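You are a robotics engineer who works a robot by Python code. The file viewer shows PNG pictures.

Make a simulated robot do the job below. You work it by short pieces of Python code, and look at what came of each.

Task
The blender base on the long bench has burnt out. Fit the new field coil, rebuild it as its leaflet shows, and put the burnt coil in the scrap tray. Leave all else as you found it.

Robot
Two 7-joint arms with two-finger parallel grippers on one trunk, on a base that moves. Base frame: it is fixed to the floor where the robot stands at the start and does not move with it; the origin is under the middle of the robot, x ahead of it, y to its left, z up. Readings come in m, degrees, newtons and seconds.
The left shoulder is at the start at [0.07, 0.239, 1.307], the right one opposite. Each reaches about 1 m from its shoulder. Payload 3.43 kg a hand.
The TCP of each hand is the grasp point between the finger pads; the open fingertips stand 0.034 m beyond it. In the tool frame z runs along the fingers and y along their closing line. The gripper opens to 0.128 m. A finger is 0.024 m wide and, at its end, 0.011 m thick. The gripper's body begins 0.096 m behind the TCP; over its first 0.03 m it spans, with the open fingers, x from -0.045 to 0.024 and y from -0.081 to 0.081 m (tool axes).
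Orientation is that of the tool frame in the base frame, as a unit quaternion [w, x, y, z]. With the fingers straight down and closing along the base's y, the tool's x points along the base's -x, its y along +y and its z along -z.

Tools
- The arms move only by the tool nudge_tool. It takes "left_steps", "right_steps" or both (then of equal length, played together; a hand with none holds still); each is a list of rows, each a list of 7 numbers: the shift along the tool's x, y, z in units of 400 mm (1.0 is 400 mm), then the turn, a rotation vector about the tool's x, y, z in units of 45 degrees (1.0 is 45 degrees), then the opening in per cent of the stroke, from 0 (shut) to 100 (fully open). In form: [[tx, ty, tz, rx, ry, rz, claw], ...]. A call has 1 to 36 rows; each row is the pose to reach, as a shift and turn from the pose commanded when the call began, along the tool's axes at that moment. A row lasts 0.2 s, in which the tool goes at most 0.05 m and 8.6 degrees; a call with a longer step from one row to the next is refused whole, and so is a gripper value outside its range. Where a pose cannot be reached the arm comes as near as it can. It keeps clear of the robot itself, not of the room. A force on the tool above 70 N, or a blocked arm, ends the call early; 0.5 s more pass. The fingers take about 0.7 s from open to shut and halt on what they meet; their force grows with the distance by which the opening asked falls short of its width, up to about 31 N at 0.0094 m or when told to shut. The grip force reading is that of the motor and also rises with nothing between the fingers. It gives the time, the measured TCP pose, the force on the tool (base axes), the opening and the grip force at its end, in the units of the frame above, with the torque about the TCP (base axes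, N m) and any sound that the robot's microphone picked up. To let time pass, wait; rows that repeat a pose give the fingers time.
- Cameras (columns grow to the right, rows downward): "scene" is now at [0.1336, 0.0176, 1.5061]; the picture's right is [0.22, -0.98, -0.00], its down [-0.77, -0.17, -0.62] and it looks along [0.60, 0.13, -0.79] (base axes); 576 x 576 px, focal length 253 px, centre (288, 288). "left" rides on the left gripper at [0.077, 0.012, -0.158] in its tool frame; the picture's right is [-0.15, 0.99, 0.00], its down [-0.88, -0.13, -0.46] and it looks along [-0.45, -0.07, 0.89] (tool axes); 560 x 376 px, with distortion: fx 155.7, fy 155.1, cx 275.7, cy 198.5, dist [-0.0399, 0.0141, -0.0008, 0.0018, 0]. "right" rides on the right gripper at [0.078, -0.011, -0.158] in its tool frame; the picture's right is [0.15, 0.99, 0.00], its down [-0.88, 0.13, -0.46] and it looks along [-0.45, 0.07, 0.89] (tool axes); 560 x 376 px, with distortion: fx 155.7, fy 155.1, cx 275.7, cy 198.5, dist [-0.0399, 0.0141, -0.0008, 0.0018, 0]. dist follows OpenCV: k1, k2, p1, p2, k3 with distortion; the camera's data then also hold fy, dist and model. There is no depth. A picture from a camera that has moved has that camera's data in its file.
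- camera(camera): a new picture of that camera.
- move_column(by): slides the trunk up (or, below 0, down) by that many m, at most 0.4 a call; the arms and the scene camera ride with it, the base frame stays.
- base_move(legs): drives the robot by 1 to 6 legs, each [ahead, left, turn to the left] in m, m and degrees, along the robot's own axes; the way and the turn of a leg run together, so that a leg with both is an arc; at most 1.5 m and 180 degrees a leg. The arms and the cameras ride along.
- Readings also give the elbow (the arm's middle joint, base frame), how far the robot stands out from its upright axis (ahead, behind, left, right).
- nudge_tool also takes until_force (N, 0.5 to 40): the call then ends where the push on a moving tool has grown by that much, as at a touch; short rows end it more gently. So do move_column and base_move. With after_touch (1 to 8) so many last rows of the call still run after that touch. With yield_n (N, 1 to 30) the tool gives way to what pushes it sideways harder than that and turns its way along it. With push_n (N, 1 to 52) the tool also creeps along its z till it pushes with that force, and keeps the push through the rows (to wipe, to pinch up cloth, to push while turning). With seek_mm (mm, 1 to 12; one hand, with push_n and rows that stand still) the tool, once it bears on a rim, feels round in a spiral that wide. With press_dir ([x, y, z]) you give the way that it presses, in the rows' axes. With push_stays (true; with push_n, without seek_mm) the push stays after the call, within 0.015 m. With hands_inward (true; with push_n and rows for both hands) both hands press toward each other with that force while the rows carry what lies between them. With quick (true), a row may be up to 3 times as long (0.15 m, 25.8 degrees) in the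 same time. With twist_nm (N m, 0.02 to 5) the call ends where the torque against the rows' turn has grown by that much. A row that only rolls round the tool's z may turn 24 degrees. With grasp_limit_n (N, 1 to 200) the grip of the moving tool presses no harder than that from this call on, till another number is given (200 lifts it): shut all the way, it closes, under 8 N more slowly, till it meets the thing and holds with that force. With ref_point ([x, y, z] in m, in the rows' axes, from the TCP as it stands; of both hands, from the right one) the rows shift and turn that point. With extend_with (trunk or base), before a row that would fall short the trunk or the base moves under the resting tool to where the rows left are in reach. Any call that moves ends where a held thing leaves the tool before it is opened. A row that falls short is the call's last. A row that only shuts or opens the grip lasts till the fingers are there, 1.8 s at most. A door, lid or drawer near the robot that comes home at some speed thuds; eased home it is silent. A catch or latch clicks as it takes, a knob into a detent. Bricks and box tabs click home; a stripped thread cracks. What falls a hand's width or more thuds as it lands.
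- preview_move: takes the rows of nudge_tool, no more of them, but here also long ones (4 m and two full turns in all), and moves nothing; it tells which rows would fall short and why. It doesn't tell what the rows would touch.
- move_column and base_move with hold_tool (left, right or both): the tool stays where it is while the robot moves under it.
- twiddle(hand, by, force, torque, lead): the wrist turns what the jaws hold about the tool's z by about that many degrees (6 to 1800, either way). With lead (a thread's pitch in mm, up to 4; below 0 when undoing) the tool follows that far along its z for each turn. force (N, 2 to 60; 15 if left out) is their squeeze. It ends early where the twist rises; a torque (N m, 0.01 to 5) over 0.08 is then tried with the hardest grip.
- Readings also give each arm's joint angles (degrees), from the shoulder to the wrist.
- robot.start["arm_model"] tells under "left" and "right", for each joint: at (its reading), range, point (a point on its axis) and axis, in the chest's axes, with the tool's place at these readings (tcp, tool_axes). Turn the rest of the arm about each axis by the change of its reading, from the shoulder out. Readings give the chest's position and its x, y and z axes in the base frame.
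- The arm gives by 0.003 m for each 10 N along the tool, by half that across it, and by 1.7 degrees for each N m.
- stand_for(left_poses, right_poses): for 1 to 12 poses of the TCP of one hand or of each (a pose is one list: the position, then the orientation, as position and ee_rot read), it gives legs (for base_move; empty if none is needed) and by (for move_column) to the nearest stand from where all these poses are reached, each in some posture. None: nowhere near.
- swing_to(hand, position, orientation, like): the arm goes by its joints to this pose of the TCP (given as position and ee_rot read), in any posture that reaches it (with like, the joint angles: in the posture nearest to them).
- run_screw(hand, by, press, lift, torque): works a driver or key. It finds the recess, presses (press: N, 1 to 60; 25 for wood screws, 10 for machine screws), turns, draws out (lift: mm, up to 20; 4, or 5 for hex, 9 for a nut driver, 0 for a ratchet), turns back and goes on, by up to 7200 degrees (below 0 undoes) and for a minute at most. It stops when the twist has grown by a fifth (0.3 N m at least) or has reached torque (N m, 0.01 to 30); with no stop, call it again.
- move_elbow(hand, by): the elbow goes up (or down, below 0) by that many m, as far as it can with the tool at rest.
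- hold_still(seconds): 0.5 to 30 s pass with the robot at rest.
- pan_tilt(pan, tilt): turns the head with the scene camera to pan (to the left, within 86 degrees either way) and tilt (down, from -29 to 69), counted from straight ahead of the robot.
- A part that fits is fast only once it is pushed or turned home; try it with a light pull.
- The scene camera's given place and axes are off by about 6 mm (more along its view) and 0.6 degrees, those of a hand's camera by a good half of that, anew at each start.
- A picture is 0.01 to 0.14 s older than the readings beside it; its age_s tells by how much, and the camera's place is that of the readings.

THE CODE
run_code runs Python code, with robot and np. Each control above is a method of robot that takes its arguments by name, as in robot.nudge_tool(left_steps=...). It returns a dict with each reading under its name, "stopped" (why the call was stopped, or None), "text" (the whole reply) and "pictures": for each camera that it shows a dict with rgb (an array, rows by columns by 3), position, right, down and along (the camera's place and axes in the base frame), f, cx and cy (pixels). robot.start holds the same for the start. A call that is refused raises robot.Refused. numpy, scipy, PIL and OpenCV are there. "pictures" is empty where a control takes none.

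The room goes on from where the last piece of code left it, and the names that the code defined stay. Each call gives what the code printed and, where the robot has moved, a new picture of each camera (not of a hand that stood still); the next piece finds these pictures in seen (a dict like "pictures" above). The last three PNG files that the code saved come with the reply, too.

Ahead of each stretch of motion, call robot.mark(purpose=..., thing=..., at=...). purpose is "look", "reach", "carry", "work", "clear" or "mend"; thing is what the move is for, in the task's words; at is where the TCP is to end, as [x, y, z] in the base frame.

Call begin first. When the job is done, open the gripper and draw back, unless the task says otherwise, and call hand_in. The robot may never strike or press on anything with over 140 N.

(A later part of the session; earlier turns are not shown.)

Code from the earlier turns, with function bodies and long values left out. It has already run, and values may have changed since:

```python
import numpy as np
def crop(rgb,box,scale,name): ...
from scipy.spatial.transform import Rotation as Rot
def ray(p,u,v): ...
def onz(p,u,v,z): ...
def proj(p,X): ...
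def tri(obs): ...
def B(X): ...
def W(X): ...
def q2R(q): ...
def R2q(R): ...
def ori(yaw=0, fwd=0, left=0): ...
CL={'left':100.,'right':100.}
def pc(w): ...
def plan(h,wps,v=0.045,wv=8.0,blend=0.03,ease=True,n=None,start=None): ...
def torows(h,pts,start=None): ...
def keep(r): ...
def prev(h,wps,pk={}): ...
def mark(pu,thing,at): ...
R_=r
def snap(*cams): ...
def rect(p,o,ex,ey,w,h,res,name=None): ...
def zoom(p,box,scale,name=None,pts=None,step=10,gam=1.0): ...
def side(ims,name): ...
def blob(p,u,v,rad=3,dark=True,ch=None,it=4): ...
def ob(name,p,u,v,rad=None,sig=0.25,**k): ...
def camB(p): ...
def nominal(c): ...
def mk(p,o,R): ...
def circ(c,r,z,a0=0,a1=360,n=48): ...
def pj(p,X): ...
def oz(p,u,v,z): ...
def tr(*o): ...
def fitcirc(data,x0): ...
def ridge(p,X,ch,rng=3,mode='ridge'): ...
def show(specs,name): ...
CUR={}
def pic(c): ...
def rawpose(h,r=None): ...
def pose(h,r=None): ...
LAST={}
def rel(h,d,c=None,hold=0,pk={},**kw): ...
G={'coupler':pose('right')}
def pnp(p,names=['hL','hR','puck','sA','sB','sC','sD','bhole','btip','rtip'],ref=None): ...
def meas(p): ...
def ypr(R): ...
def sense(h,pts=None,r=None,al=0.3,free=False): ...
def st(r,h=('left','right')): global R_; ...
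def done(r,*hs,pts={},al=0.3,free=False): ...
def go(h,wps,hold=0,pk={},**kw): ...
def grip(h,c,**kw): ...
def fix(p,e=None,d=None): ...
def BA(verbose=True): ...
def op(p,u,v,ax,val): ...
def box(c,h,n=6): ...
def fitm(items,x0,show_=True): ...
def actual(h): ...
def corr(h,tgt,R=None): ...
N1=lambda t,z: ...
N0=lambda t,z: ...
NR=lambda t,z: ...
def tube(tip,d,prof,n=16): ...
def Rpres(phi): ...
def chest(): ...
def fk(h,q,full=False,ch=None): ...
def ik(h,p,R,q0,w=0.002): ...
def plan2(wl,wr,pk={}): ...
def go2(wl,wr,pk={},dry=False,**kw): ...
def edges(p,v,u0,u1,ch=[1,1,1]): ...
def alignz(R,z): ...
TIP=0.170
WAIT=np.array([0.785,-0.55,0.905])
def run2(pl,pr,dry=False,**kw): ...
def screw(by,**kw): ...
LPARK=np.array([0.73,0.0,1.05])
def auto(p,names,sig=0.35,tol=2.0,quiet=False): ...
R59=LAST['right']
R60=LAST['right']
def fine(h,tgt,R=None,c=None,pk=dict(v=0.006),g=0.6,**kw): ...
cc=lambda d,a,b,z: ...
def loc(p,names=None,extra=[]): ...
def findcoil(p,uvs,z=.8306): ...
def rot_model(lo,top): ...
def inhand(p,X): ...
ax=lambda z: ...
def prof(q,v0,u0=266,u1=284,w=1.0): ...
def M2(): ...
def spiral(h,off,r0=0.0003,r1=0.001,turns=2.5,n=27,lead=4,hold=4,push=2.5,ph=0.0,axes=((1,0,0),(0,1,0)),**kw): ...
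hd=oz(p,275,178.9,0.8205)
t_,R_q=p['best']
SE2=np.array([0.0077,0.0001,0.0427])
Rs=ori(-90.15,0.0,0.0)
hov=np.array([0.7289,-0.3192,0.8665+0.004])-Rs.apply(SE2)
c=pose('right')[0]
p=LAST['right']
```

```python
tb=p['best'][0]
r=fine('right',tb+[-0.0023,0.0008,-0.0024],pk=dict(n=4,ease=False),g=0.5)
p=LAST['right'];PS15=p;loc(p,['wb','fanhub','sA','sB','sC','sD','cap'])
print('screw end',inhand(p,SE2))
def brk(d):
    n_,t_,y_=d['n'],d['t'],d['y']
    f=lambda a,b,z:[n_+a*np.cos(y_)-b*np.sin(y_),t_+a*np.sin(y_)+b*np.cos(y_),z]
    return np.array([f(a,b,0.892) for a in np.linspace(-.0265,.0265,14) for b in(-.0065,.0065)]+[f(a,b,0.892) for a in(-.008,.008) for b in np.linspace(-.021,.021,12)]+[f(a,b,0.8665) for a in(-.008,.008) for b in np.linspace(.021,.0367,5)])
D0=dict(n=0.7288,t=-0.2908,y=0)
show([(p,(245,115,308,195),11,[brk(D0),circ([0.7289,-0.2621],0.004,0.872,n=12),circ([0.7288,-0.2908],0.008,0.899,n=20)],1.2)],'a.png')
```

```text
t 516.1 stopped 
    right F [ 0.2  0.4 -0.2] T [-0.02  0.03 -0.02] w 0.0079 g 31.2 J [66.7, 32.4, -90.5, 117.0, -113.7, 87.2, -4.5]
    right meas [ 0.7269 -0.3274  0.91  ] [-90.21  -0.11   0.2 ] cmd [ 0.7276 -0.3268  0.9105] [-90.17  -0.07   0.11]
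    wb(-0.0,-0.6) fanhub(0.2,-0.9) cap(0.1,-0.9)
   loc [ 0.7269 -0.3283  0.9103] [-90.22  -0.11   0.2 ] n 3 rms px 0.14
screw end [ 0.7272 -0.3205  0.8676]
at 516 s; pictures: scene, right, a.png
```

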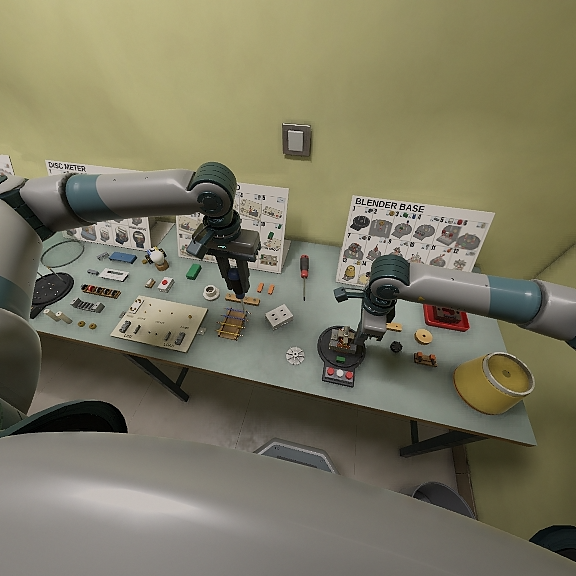

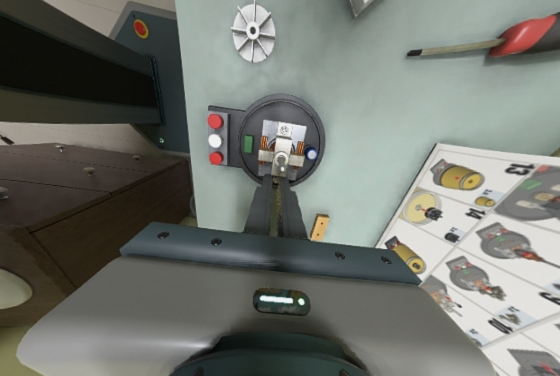

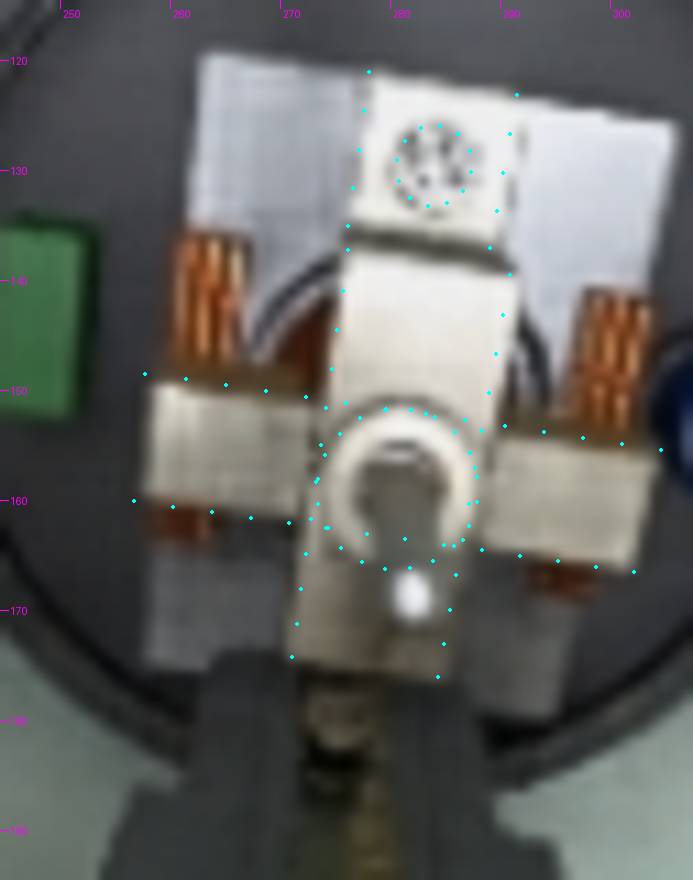

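```python
r=rel('right',[0.0013,0.0008,0],pk=dict(n=3,ease=False))
p=LAST['right'];loc(p,['wb','fanhub','sA','sB','sC','sD','cap'])
e=inhand(p,SE2);print('screw end',e)
```

```text
t 517.1 stopped 
    right F [-1.  -0.2 -0.8] T [-0.02  0.01 -0.01] w 0.0079 g 31.1 J [66.7, 32.2, -90.5, 116.5, -113.6, 87.1, -4.7]
Traceback (most recent call last):
  File "code24", line 43, in go
    return done(r,h,pts={h:pts},free=any(k in kw for k in('push_n','yield_n','after_touch')))
  File "code24", line 38, in done
    for h in hs: LAST[h]=sense(h,pts.get(h),r,al,free)
                         ~~~~~^^^^^^^^^^^^^^^^^^^^^^^^
  File "code24", line 26, in sense
    print('   ',h,'meas',t,ypr(R),'cmd',CUR[h][0],ypr(CUR[h][1]));return p
                           ~~~^^^
  File "code24", line 6, in ypr
    def ypr(R): return (R*D0.inv()).as_euler('zyx',degrees=True).round(2)
                          ^^^^^^
AttributeError: 'dict' object has no attribute 'inv'
at 517 s; pictures: scene
```

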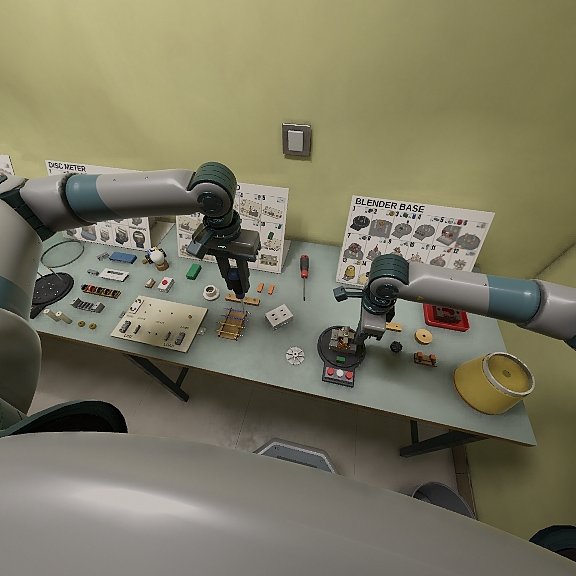

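```python
BD0=D0
D0=Rot.from_matrix(np.diag([-1.,1.,-1.]))
print(ypr(Rs), ypr(ori(-90.15)), (ori(-90.15).inv()*Rs).magnitude(), ypr(G['rotor'][1]))
p=pic('right');p['fused']=meas(p);p['cmd']=CUR['right'];LAST['right']=p
loc(p,['wb','fanhub','sA','sB','sC','sD','cap'])
e=inhand(p,SE2);print('screw end',e,CUR['right'][0],meas(p)[0])
```

```text
[-90.15   0.    -0.  ] [-90.15   0.    -0.  ] 0.0 [-90.13  -0.04   0.37]
    wb(0.1,-0.3) fanhub(-0.0,0.1) cap(-0.3,-0.6)
   loc [ 0.7287 -0.3273  0.9092] [-90.2   -0.03   0.21] n 3 rms px 0.14
screw end [ 0.7289 -0.3195  0.8666] [ 0.7288 -0.3263  0.9099] [ 0.7285 -0.327   0.9085]
at 517 s; pictures: none, as the robot has not moved
```

```python
r=spiral('right',[0.0,0.0,0],r0=0.0002,r1=0.0008,turns=2,n=20,lead=4,hold=3)
p=LAST['right'];PS16=p;loc(p,['wb','fanhub','sA','sB','sC','sD','cap'])
print('screw end',inhand(p,SE2))
```

```text
t 522.6 stopped 
    right F [-0.5 -0.5  2.6] T [-0.    0.01  0.  ] w 0.0079 g 31.4 J [65.9, 32.1, -90.9, 115.7, -114.5, 86.4, -5.2]
    right meas [ 0.7298 -0.3269  0.9004] [-90.18  -0.04   0.17] cmd [ 0.7298 -0.3269  0.9004] [-90.18  -0.04   0.17]
    wb(0.4,-0.2) fanhub(0.5,-0.7) cap(0.6,-0.5)
   loc [ 0.7293 -0.3275  0.9004] [-90.18  -0.03   0.16] n 3 rms px 0.11
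screw end [ 0.7294 -0.3197  0.8577]
at 523 s; pictures: scene, right
```

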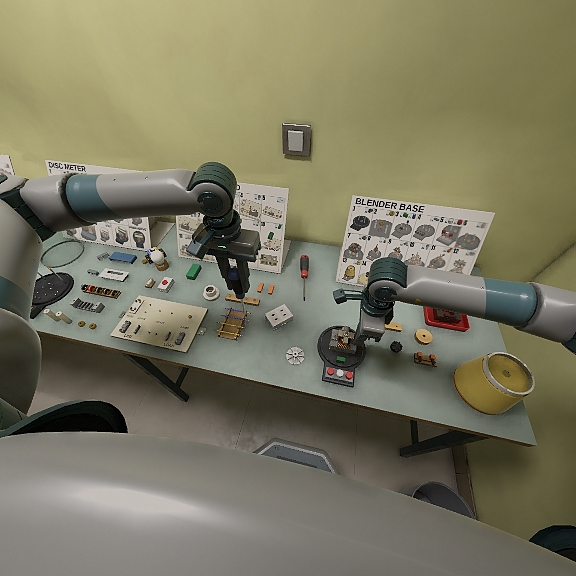

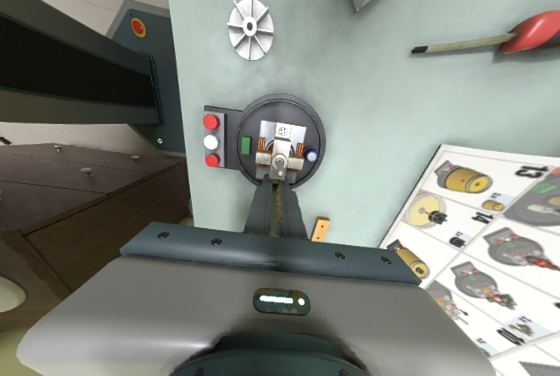

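```python
print(pose('left')[0],ypr(pose('left')[1]),WAIT,LPARK)
pl=pic('left');t_,R_q=meas(pl);print(t_,ypr(R_q))
Ls=[(k,v) for k,v in globals().items() if isinstance(v,dict) and v.get('cam')=='left' and 'rgb' in v]
for k,v in Ls[-12:]: print(k,(v.get('best') or meas(v))[0],ypr((v.get('best') or meas(v))[1]))
show([(pl,(250,120,305,200),9,[np.array([t_+R_q.apply([0,0,z]) for z in (0.1,0.12,0.14,0.17)])],1.0)],'a.png')
```

```text
[0.7306 0.0007 1.05  ] [-0.06  0.03 -0.  ] [ 0.785 -0.55   0.905] [0.73 0.   1.05]
[0.7309 0.0013 1.0498] [-0.29  0.07 -0.06]
L47 [ 0.7282 -0.3192  1.0443] [20.82 -0.5   0.5 ]
L48 [0.7318 0.0018 1.0501] [-0.21  0.12 -0.03]
L50 [0.7318 0.0018 1.0501] [-0.21  0.12 -0.03]
L53 [0.7307 0.0011 1.0504] [-0.25  0.05  0.02]
L73 [0.7307 0.0017 1.0503] [-0.2   0.06  0.01]
L74 [0.7308 0.0017 1.0502] [-0.2   0.06  0.01]
L75 [0.7307 0.0016 1.0503] [-0.19  0.06 -0.01]
L80 [0.7307 0.0016 1.0503] [-0.19  0.06 -0.01]
L86 [0.7307 0.0016 1.0503] [-0.19  0.06 -0.01]
L87 [0.731  0.0003 1.0499] [-0.2   0.09  0.07]
L90p [0.7306 0.0009 1.0501] [-0.27  0.02 -0.03]
L90b_ [0.7306 0.0009 1.0501] [-0.27  0.02 -0.03]
at 523 s; pictures: a.png
```

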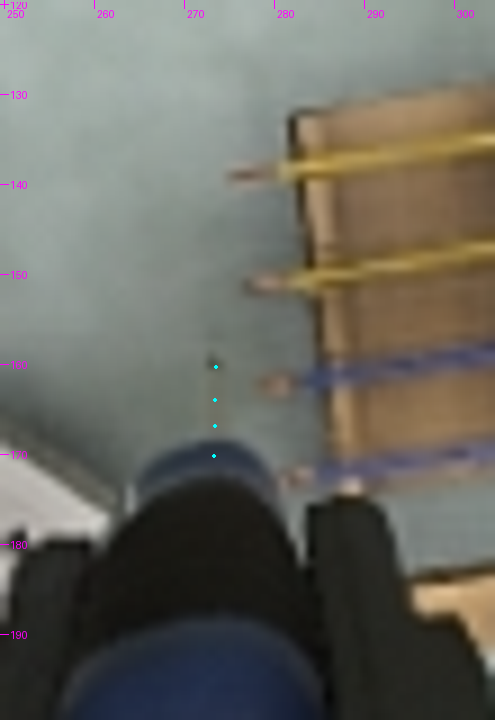

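```python
for k,v in Ls[-22:-11]: print(k,(v.get('best') or meas(v))[0],ypr((v.get('best') or meas(v))[1]))
G['screwR_in']=p['best']
mark('clear','screw',WAIT)
r=grip('right',pc(0.016))
c=pose('right')[0]
pr=plan('right',[(c+[0,-0.002,0.035],None,None),((0.75,-0.42,0.945),ori(-112),None),((0.78,-0.52,0.925),ori(-165),pc(0.02)),(WAIT,ori(-180),pc(0.02))],v=0.035,blend=0.012)
LH=np.array([0.7290,-0.2621,0.872+0.170+0.009])
pl_=plan('left',[((0.729,-0.22,1.075),ori(0),None),((LH[0],LH[1],1.07),ori(0),None),(LH,ori(0),None)],v=0.035,blend=0.012)
print(len(pr),len(pl_))
k0=max(len(pr)-len(pl_)+3,5)
pl_=[(pose('left')[0],pose('left')[1],CL['left'])]*k0+pl_
pr=pr+[pr[-1]]*(len(pl_)-len(pr))
for a_,b_ in zip(pl_,pr): print(a_[0].round(3),b_[0].round(3),ypr(b_[1])[0])
run2(pl_,pr,dry=True)
```

```text
L37 [ 0.865  -0.1865  1.0656] [-0.06 -0.67  0.59]
L38 [ 0.8648 -0.1862  1.0652] [-0.05 -0.64  0.62]
L39 [ 0.8648 -0.1861  1.0648] [-0.05 -0.63  0.62]
L40 [ 0.7293 -0.2633  1.0514] [0.03 0.06 0.1 ]
L41 [ 0.7296 -0.2622  1.0455] [-0.    0.15  0.1 ]
L42 [ 0.7277 -0.2616  1.043 ] [35.44 -0.37  0.24]
L43 [ 0.7273 -0.2624  1.0442] [16.18 -0.48  0.34]
L44 [ 0.7269 -0.3177  1.0447] [15.72 -0.04 -0.32]
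L45 [ 0.7293 -0.3202  1.0454] [16.31  0.14  0.24]
L46 [ 0.7277 -0.3204  1.0436] [40.24 -0.53  0.71]
L47 [ 0.7282 -0.3192  1.0443] [20.82 -0.5   0.5 ]
t 523.4 stopped 
    right F [-0.8  0.8  3.1] T [0.01 0.02 0.02] w 0.0156 g 0.3 J [65.9, 32.1, -90.8, 115.7, -114.5, 86.5, -5.2]
    right meas [ 0.7298 -0.3269  0.9004] [-90.19  -0.01   0.14] cmd [ 0.7298 -0.3269  0.9004] [-90.18  -0.03   0.17]
15 11
[0.731 0.001 1.05 ] [ 0.73  -0.328  0.916] -90.18
[0.731 0.001 1.05 ] [ 0.732 -0.341  0.937] -93.03
[0.731 0.001 1.05 ] [ 0.739 -0.371  0.94 ] -100.28
[0.731 0.001 1.05 ] [ 0.746 -0.401  0.943] -107.53
[0.731 0.001 1.05 ] [ 0.752 -0.425  0.944] -114.78
[0.731 0.001 1.05 ] [ 0.756 -0.439  0.941] -122.02
[0.731 0.001 1.05 ] [ 0.76  -0.453  0.938] -129.27
[ 0.73  -0.014  1.052] [ 0.764 -0.466  0.936] -136.52
[ 0.73  -0.044  1.055] [ 0.768 -0.48   0.933] -143.76
[ 0.73  -0.073  1.058] [ 0.772 -0.494  0.93 ] -151.01
[ 0.73  -0.103  1.062] [ 0.776 -0.507  0.928] -158.26
[ 0.73  -0.133  1.065] [ 0.78  -0.521  0.923] -165.51
[ 0.729 -0.162  1.068] [ 0.783 -0.536  0.915] -172.75
[ 0.729 -0.192  1.072] [ 0.784 -0.546  0.908] -177.83
[ 0.729 -0.222  1.074] [ 0.785 -0.55   0.905] -180.0
[ 0.729 -0.251  1.071] [ 0.785 -0.55   0.905] -180.0
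[ 0.729 -0.262  1.06 ] [ 0.785 -0.55   0.905] -180.0
[ 0.729 -0.262  1.051] [ 0.785 -0.55   0.905] -180.0
18 every row is in reach
at 523 s; pictures: scene, right
```

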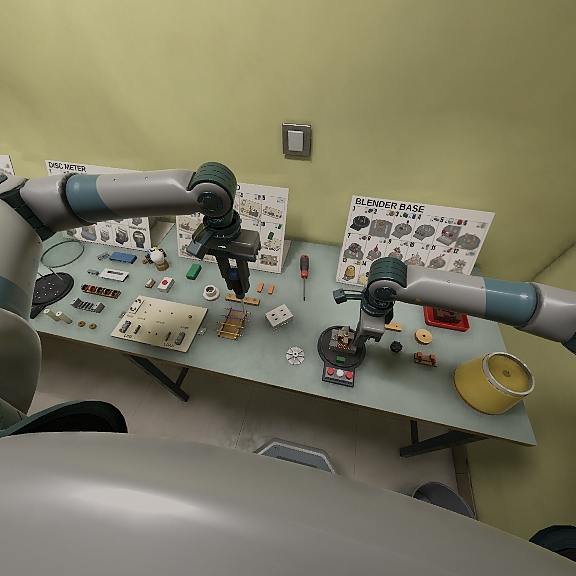

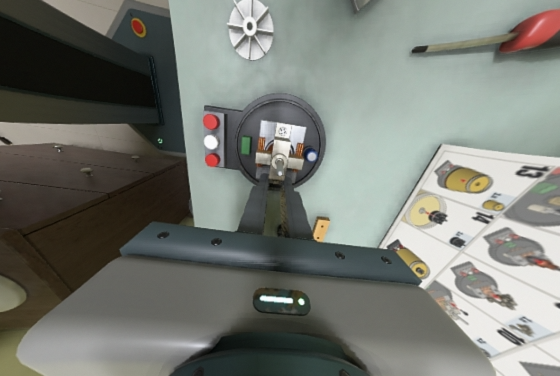

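```python
mark('reach','screw',LH)
r=run2(pl_,pr)
p=LAST['left'];PL0=p;loc(p,['wb','sA','sB','sC','sD','hL','hR','puck'])
t_,R_q=p['best'];print('tip',t_+R_q.apply([0,0,TIP]))
q=LAST['right'];PRw=q
u,v=pj(q,[0.729,-0.29,0.88])[0].astype(int);print(u,v)
show([(p,(245,130,315,190),8,[np.array([[0.729,-0.2621,0.872],[0.729,-0.3193,0.872],t_+R_q.apply([0,0,TIP])])],1.0),(q,(max(u-50,0),v-40,u+50,v+40),6,None,1.0)],'a.png')
```

```text
t 528.4 stopped 
    left F [ 0.1 -0.1 -1.8] T [ 0.01  0.   -0.01] w 0.029 g 30.8 J [80.3, 12.0, -85.2, 110.6, 81.8, -95.9, 97.4]
    right F [ 0.7 -0.2  0. ] T [-0.02  0.01  0.03] w 0.0201 g 0.0 J [59.4, 55.2, -77.6, 108.2, -110.4, 83.0, 52.5]
    left meas [ 0.7275 -0.2624  1.05  ] [-0.24  0.06 -0.01] cmd [ 0.7285 -0.2622  1.0507] [-0.07  0.02 -0.  ]
    right meas [ 0.7852 -0.5495  0.9042] [179.92   0.11   0.08] cmd [ 0.7851 -0.5498  0.9048] [179.98   0.03   0.03]
    wb(-0.4,0.5) sA(0.1,0.2) sB(0.0,0.3) sC(-0.0,0.3) sD(0.0,0.3) hL(-0.3,0.1) hR(-0.1,0.4) puck(-0.4,0.2)
   loc [ 0.7272 -0.2622  1.0494] [-0.23  0.08  0.  ] n 8 rms px 0.13
tip [ 0.727  -0.2621  0.8794]
82 197
at 528 s; pictures: scene, right, left, a.png
```

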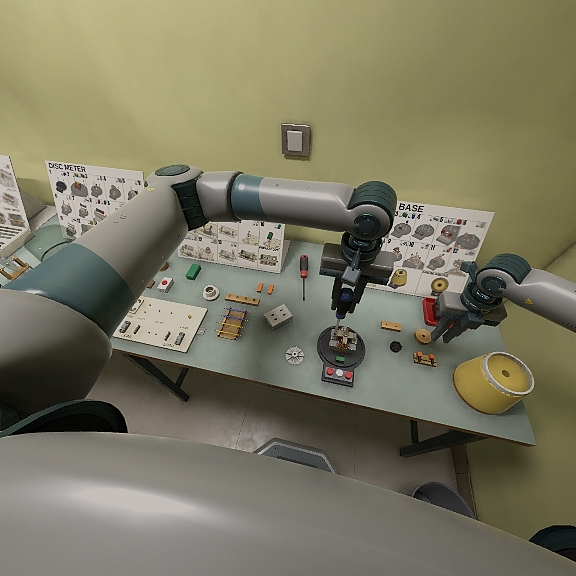

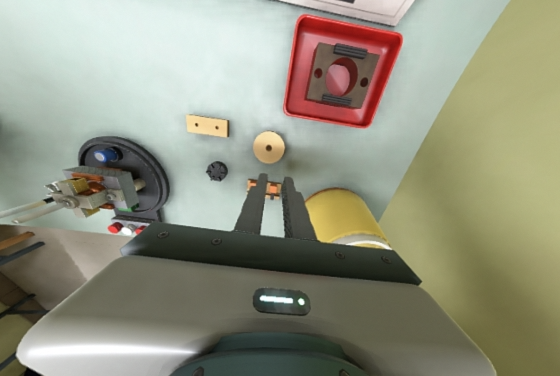

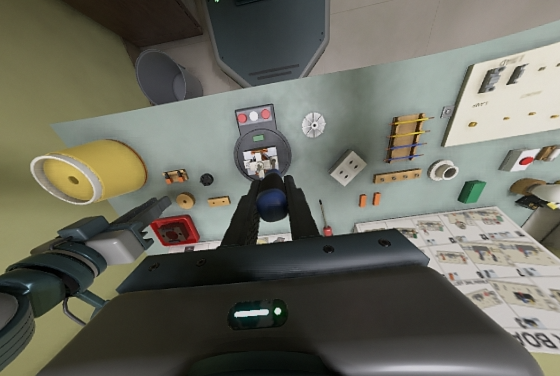

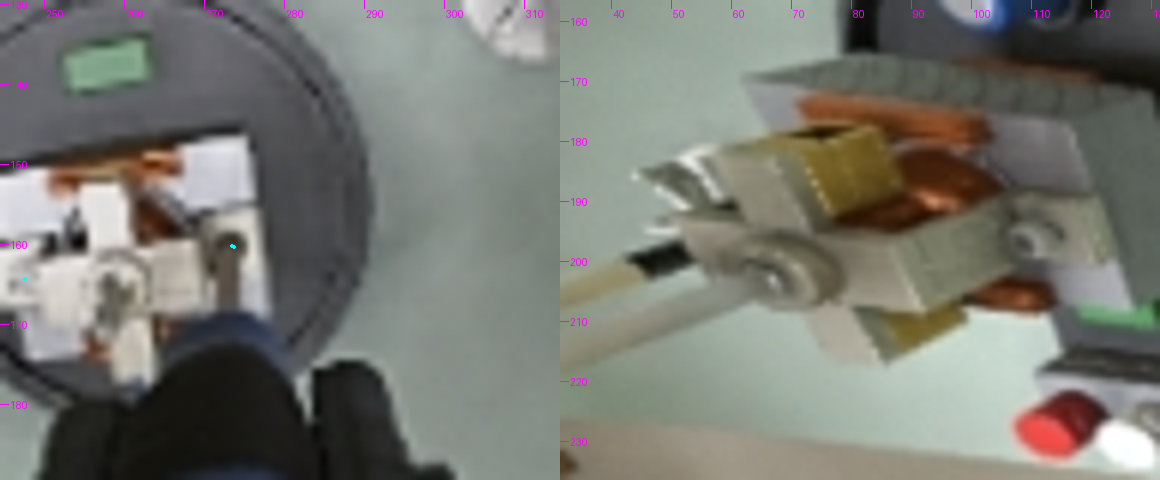

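```python
r=fine('left',t_+np.array([0.0023,0.0002,-0.0012]),pk=dict(n=3,ease=False),g=0.6)
p=LAST['left'];PL1=p;loc(p,['wb','sA','sB','sC','sD','hL','hR','puck'])
t_,R_q=p['best'];print('tip',t_+R_q.apply([0,0,TIP]))
q=pic('right');loc(q,['hL','hR','puck','cap'])
show([(q,(25,175,75,215),12,[np.array([[0.729,-0.2621,0.872],t_+R_q.apply([0,0,TIP]),t_+R_q.apply([0,0,TIP-0.02])])],1.0)],'a.png')
```

```text
t 529.4 stopped 
    left F [ 0.   0.4 -1.1] T [ 0.   -0.03  0.01] w 0.029 g 31.0 J [80.2, 12.1, -85.2, 110.2, 81.8, -95.8, 96.9]
    left meas [ 0.73   -0.2616  1.0491] [-0.3   0.07 -0.01] cmd [ 0.7302 -0.2619  1.049 ] [-0.14  0.03 -0.  ]
    wb(-0.5,0.3) sA(-0.1,0.2) sB(-0.1,0.2) sC(-0.3,0.3) sD(-0.2,0.2) hL(-0.4,0.0) hR(-0.2,0.1) puck(-0.3,-0.1)
   loc [ 0.7298 -0.2611  1.0488] [-0.27  0.08  0.  ] n 8 rms px 0.11
tip [ 0.7296 -0.2611  0.8788]
    hL(-0.6,-0.6) hR(-0.5,-0.6) puck(-0.3,-0.6) cap(-0.3,-0.7)
   loc [ 0.7846 -0.5504  0.9045] [179.92   0.12   0.1 ] n 4 rms px 0.12
at 529 s; pictures: scene, a.png
```

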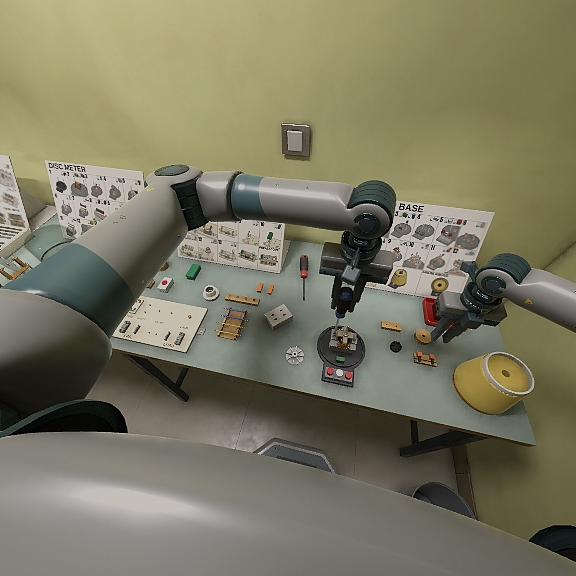

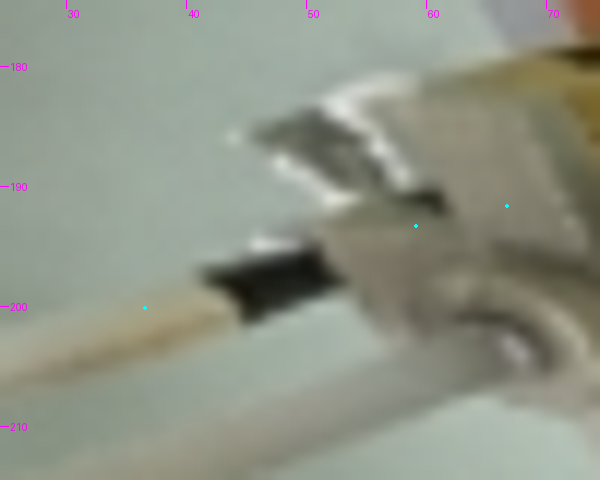

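```python
mark('work','screw',[0.7293,-0.2618,1.04])
p=screw(2200,press=10,lift=4)
print(R_['text'][:1500])
```

```text
t 586.9 stopped 
    left F [-0.2 -1.2 -0.6] T [0.03 0.01 0.02] w 0.029 g 30.6 J [85.1, 12.0, -91.5, 109.9, 85.0, -89.6, -120.5]
    turned: 778.0
    left meas [ 0.7287 -0.2623  1.0438] [141.61   0.54   0.41] cmd [ 0.7287 -0.2623  1.0438] [141.61   0.54   0.41]
    wb(0.3,0.6) sB(-0.1,0.7) sC(-0.2,0.6) sD(-0.3,0.7) hL(-0.1,1.0) hR(0.1,0.8)
   loc [ 0.7293 -0.2631  1.0431] [141.63   0.52   0.36] n 6 rms px 0.15
tip [ 0.7278 -0.2621  0.8731]
clock: 586.9
left_position: [0.7292, 0.2627, 1.0442]
left_ee_rot: [0.0, 1.0, 0.011, -0.006]
left_ft_force: [0.6, -1.0, -0.6]
left_wrist_torque: [0.02, 0.03, 0.02]
left_gripper_width: 0.029
left_grasp_force: 30.6
left_joint angles: [85.1, 12.0, -91.5, 109.9, 85.0, -89.6, -120.5]
left_elbow: [0.5232, 0.5307, 1.2908]
right_position: [0.9556, 0.0761, 0.9045]
right_ee_rot: [-0.001, 0.941, 0.338, -0.001]
right_ft_force: [-0.3, 0.6, -0.2]
right_wrist_torque: [-0.04, 0.03, 0.0]
right_gripper_width: 0.0201
right_grasp_force: 0.1
right_joint angles: [59.5, 55.4, -77.5, 108.3, -110.4, 83.1, 52.5]
right_elbow: [0.9319, -0.2621, 1.1942]
trunk travel left (down, up): [-0.809, 0.131]
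robot x, y, heading: [0.3303, -0.0144, 39.8]
stands out: [0.639, 0.299, 0.355, 0.655]
chest position: [0.3352, -0.0123, 1.3264]
chest axes: [[0.7697, 0.6384, -0.0042], [-0.6384, 0.7697, 0.0016], [0.0043, 0.0014, 1.0]]
head pan, tilt: [12.4, 51.7]
turned: 778.0
at 587 s; pictures: scene, left
```

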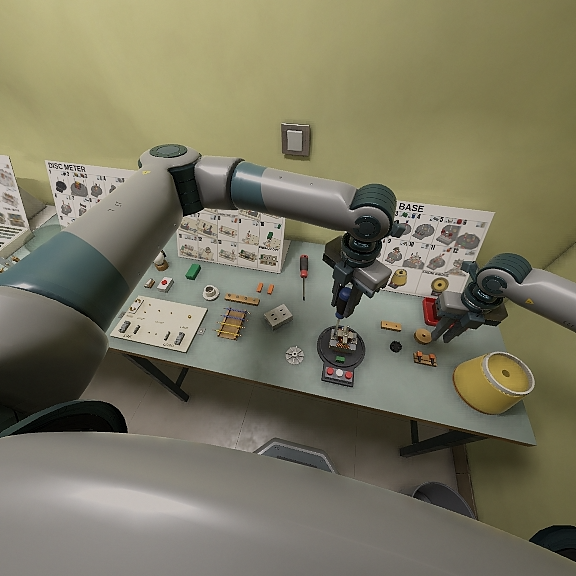

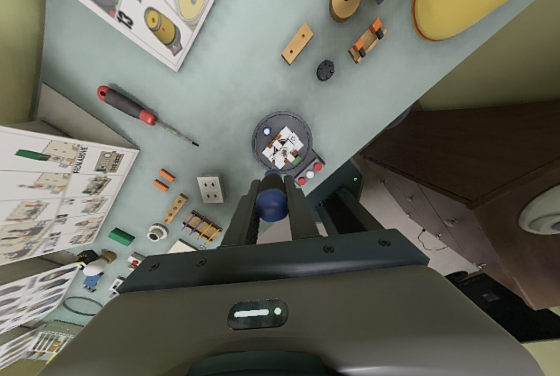

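```python
p=screw(2200,press=10,lift=4)
print(R_['stopped'])
```

```text
t 633.7 stopped the twist has grown
    left F [ 0.1  0.  -0.2] T [-0.02 -0.01 -0.01] w 0.029 g 31.2 J [79.5, 12.4, -86.7, 110.1, 80.7, -93.7, 9.0]
    turned: 791.0 | stopped: the twist has grown
    left meas [ 0.7296 -0.2638  1.0364] [-87.96   0.25  -0.71] cmd [ 0.7296 -0.2638  1.0364] [-87.96   0.25  -0.71]
the twist has grown
    wb(0.1,1.4) sB(-1.3,1.1) sCX sD(-1.3,1.5) hL(0.3,0.3) hR(0.3,0.2)
   loc [ 0.7305 -0.2624  1.0365] [-88.24   0.23  -0.65] n 5 rms px 0.26
tip [ 0.7298 -0.2643  0.8665]
the twist has grown
at 634 s; pictures: scene, left
```

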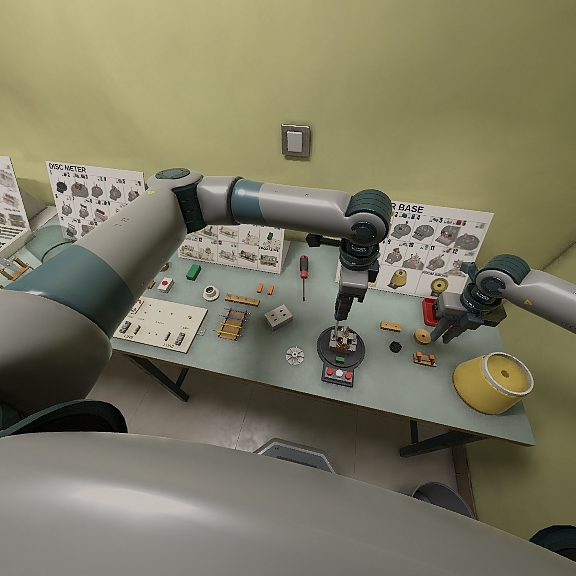

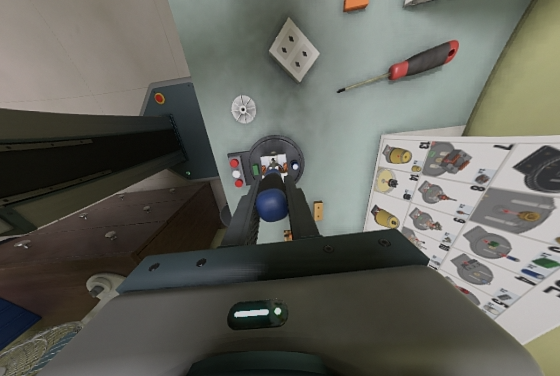

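```python
TO=np.array([0.0013,-0.0002,TIP])
Rl=ori(-88)
tgt=np.array([0.7291,-0.3194,0.873+0.007])-Rl.apply(TO);print(tgt)
mark('reach','screw',tgt)
c=pose('left')[0]
r=go('left',[(c+[0,0,0.012],None,None),((0.729,-0.263,1.075),Rl,None),((0.706,-0.279,1.080),Rl,None),((0.706,-0.305,1.080),Rl,None),((tgt[0],tgt[1],1.075),Rl,None),(tgt,Rl,None)],pk=dict(v=0.018,blend=0.008))
p=LAST['left'];PL2=p;loc(p,['wb','sA','sB','sC','sD','hL','hR','puck'])
print('tip',inhand(p,TO))
q=pic('right');PRw2=q;loc(q,['hL','hR','puck','cap'])
show([(q,(60,170,130,225),9,[np.array([[0.7291,-0.3194,0.873],inhand(p,TO),inhand(p,TO-[0,0,0.02]),inhand(p,TO-[0,0,0.04])])],1.0),(p,(250,125,300,180),9,[np.array([[0.729,-0.2621,0.870],[0.7291,-0.3194,0.873],inhand(p,TO)])],1.0)],'a.png')
```

```text
[ 0.7293 -0.3207  1.05  ]
t 636.6 stopped 
    left F [-0.3  0.4  0.1] T [-0.01  0.03  0.  ] w 0.029 g 31.3 J [81.0, 4.2, -86.2, 103.4, 81.5, -95.0, 10.5]
    left meas [ 0.7286 -0.3211  1.0514] [-88.    -0.18  -0.02] cmd [ 0.7291 -0.3208  1.0504] [-88.    -0.05  -0.  ]
    wb(-0.3,0.6) sA(-0.3,1.0) sB(-0.3,0.9) sD(-0.2,1.1) hL(-0.4,0.4) hR(-0.3,0.5) puckX
   loc [ 0.7291 -0.3201  1.0515] [-87.98  -0.2    0.02] n 6 rms px 0.08
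tip [ 0.7294 -0.3188  0.8815]
    hL(-0.6,-0.2) hR(-0.6,-0.3) puck(-0.3,-0.0) cap(0.1,-0.4)
   loc [ 0.7845 -0.5512  0.9046] [179.95   0.12   0.13] n 4 rms px 0.18
at 637 s; pictures: scene, left, a.png
```

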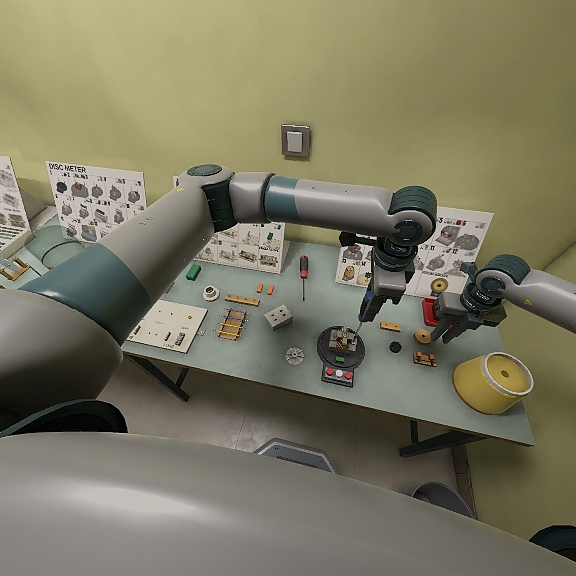

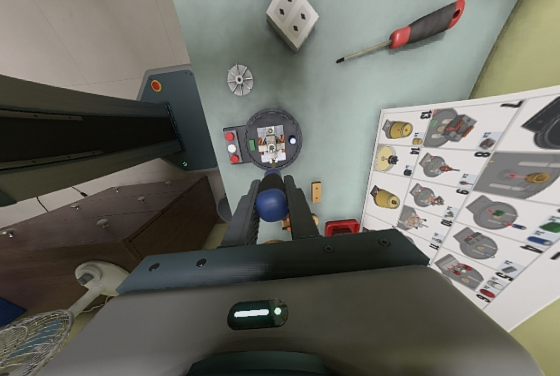

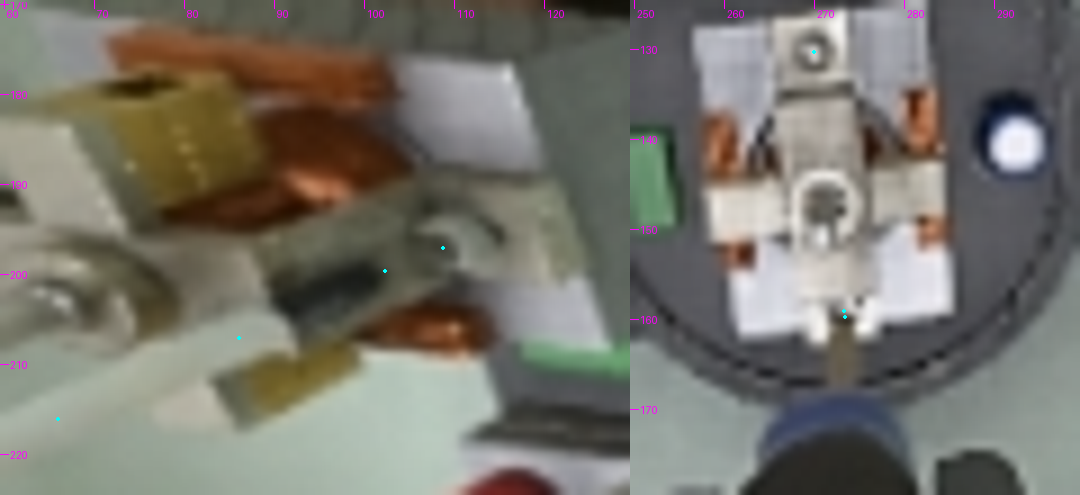

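```python
mark('work','screw',[0.7292,-0.3205,1.04])
p=screw(2200,press=10,lift=4)
print(R_['stopped'])
```

```text
t 693.3 stopped 
    left F [ 0.2 -0.4 -0.9] T [ 0.03  0.02 -0.03] w 0.029 g 30.9 J [84.4, 4.3, -91.3, 103.0, 84.4, -90.0, -121.4]
    turned: 678.0
    left meas [ 0.7273 -0.3196  1.0437] [139.91   0.38   0.6 ] cmd [ 0.7273 -0.3196  1.0437] [139.91   0.38   0.6 ]
    wbX sB(-0.1,0.5) sC(-0.0,0.4) sD(-0.0,0.5) hL(0.4,0.8) hR(0.3,0.8) puck(0.7,1.2)
   loc [ 0.7282 -0.3202  1.0432] [139.98   0.35   0.55] n 6 rms px 0.16
tip [ 0.7272 -0.3185  0.8732]
None
at 693 s; pictures: scene, left
```

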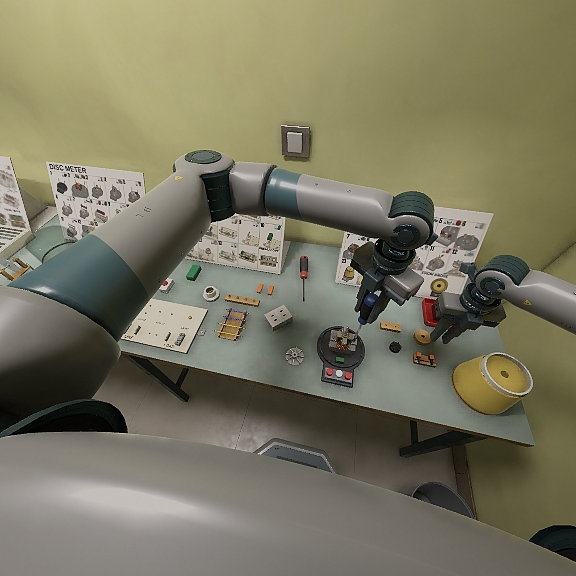

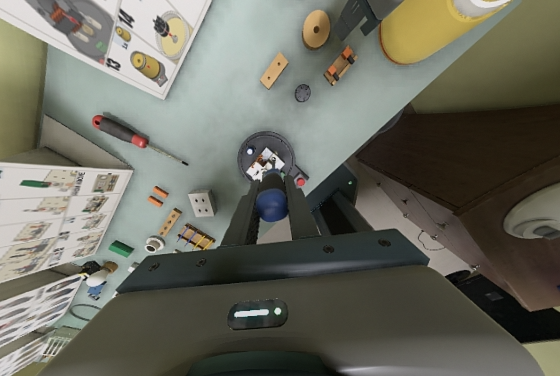

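```python
p=screw(2200,press=10,lift=4)
print(R_['stopped'])
q=pic('right');PRw3=q
show([(PRw2,(85,175,130,215),12,None,1.0),(q,(85,175,130,215),12,None,1.0)],'a.png')
```

```text
t 740.9 stopped the twist has grown
    left F [0.4 1.1 2.1] T [0.05 0.03 0.03] w 0.029 g 31.1 J [83.5, 4.6, -90.6, 102.8, 84.2, -90.1, -86.9]
    turned: 883.0 | stopped: the twist has grown
    left meas [ 0.7282 -0.3195  1.0365] [175.09   1.     0.01] cmd [ 0.7282 -0.3195  1.0365] [175.09   1.     0.01]
the twist has grown
    wbX sB(0.4,1.4) sC(0.4,1.4) sD(0.4,1.3) hL(-0.6,0.5) hR(-0.5,0.7) puck(-0.3,0.3)
   loc [ 0.7297 -0.3198  1.0364] [174.81   0.97  -0.  ] n 6 rms px 0.15
tip [ 0.7268 -0.3198  0.8665]
the twist has grown
at 741 s; pictures: scene, left, a.png
```

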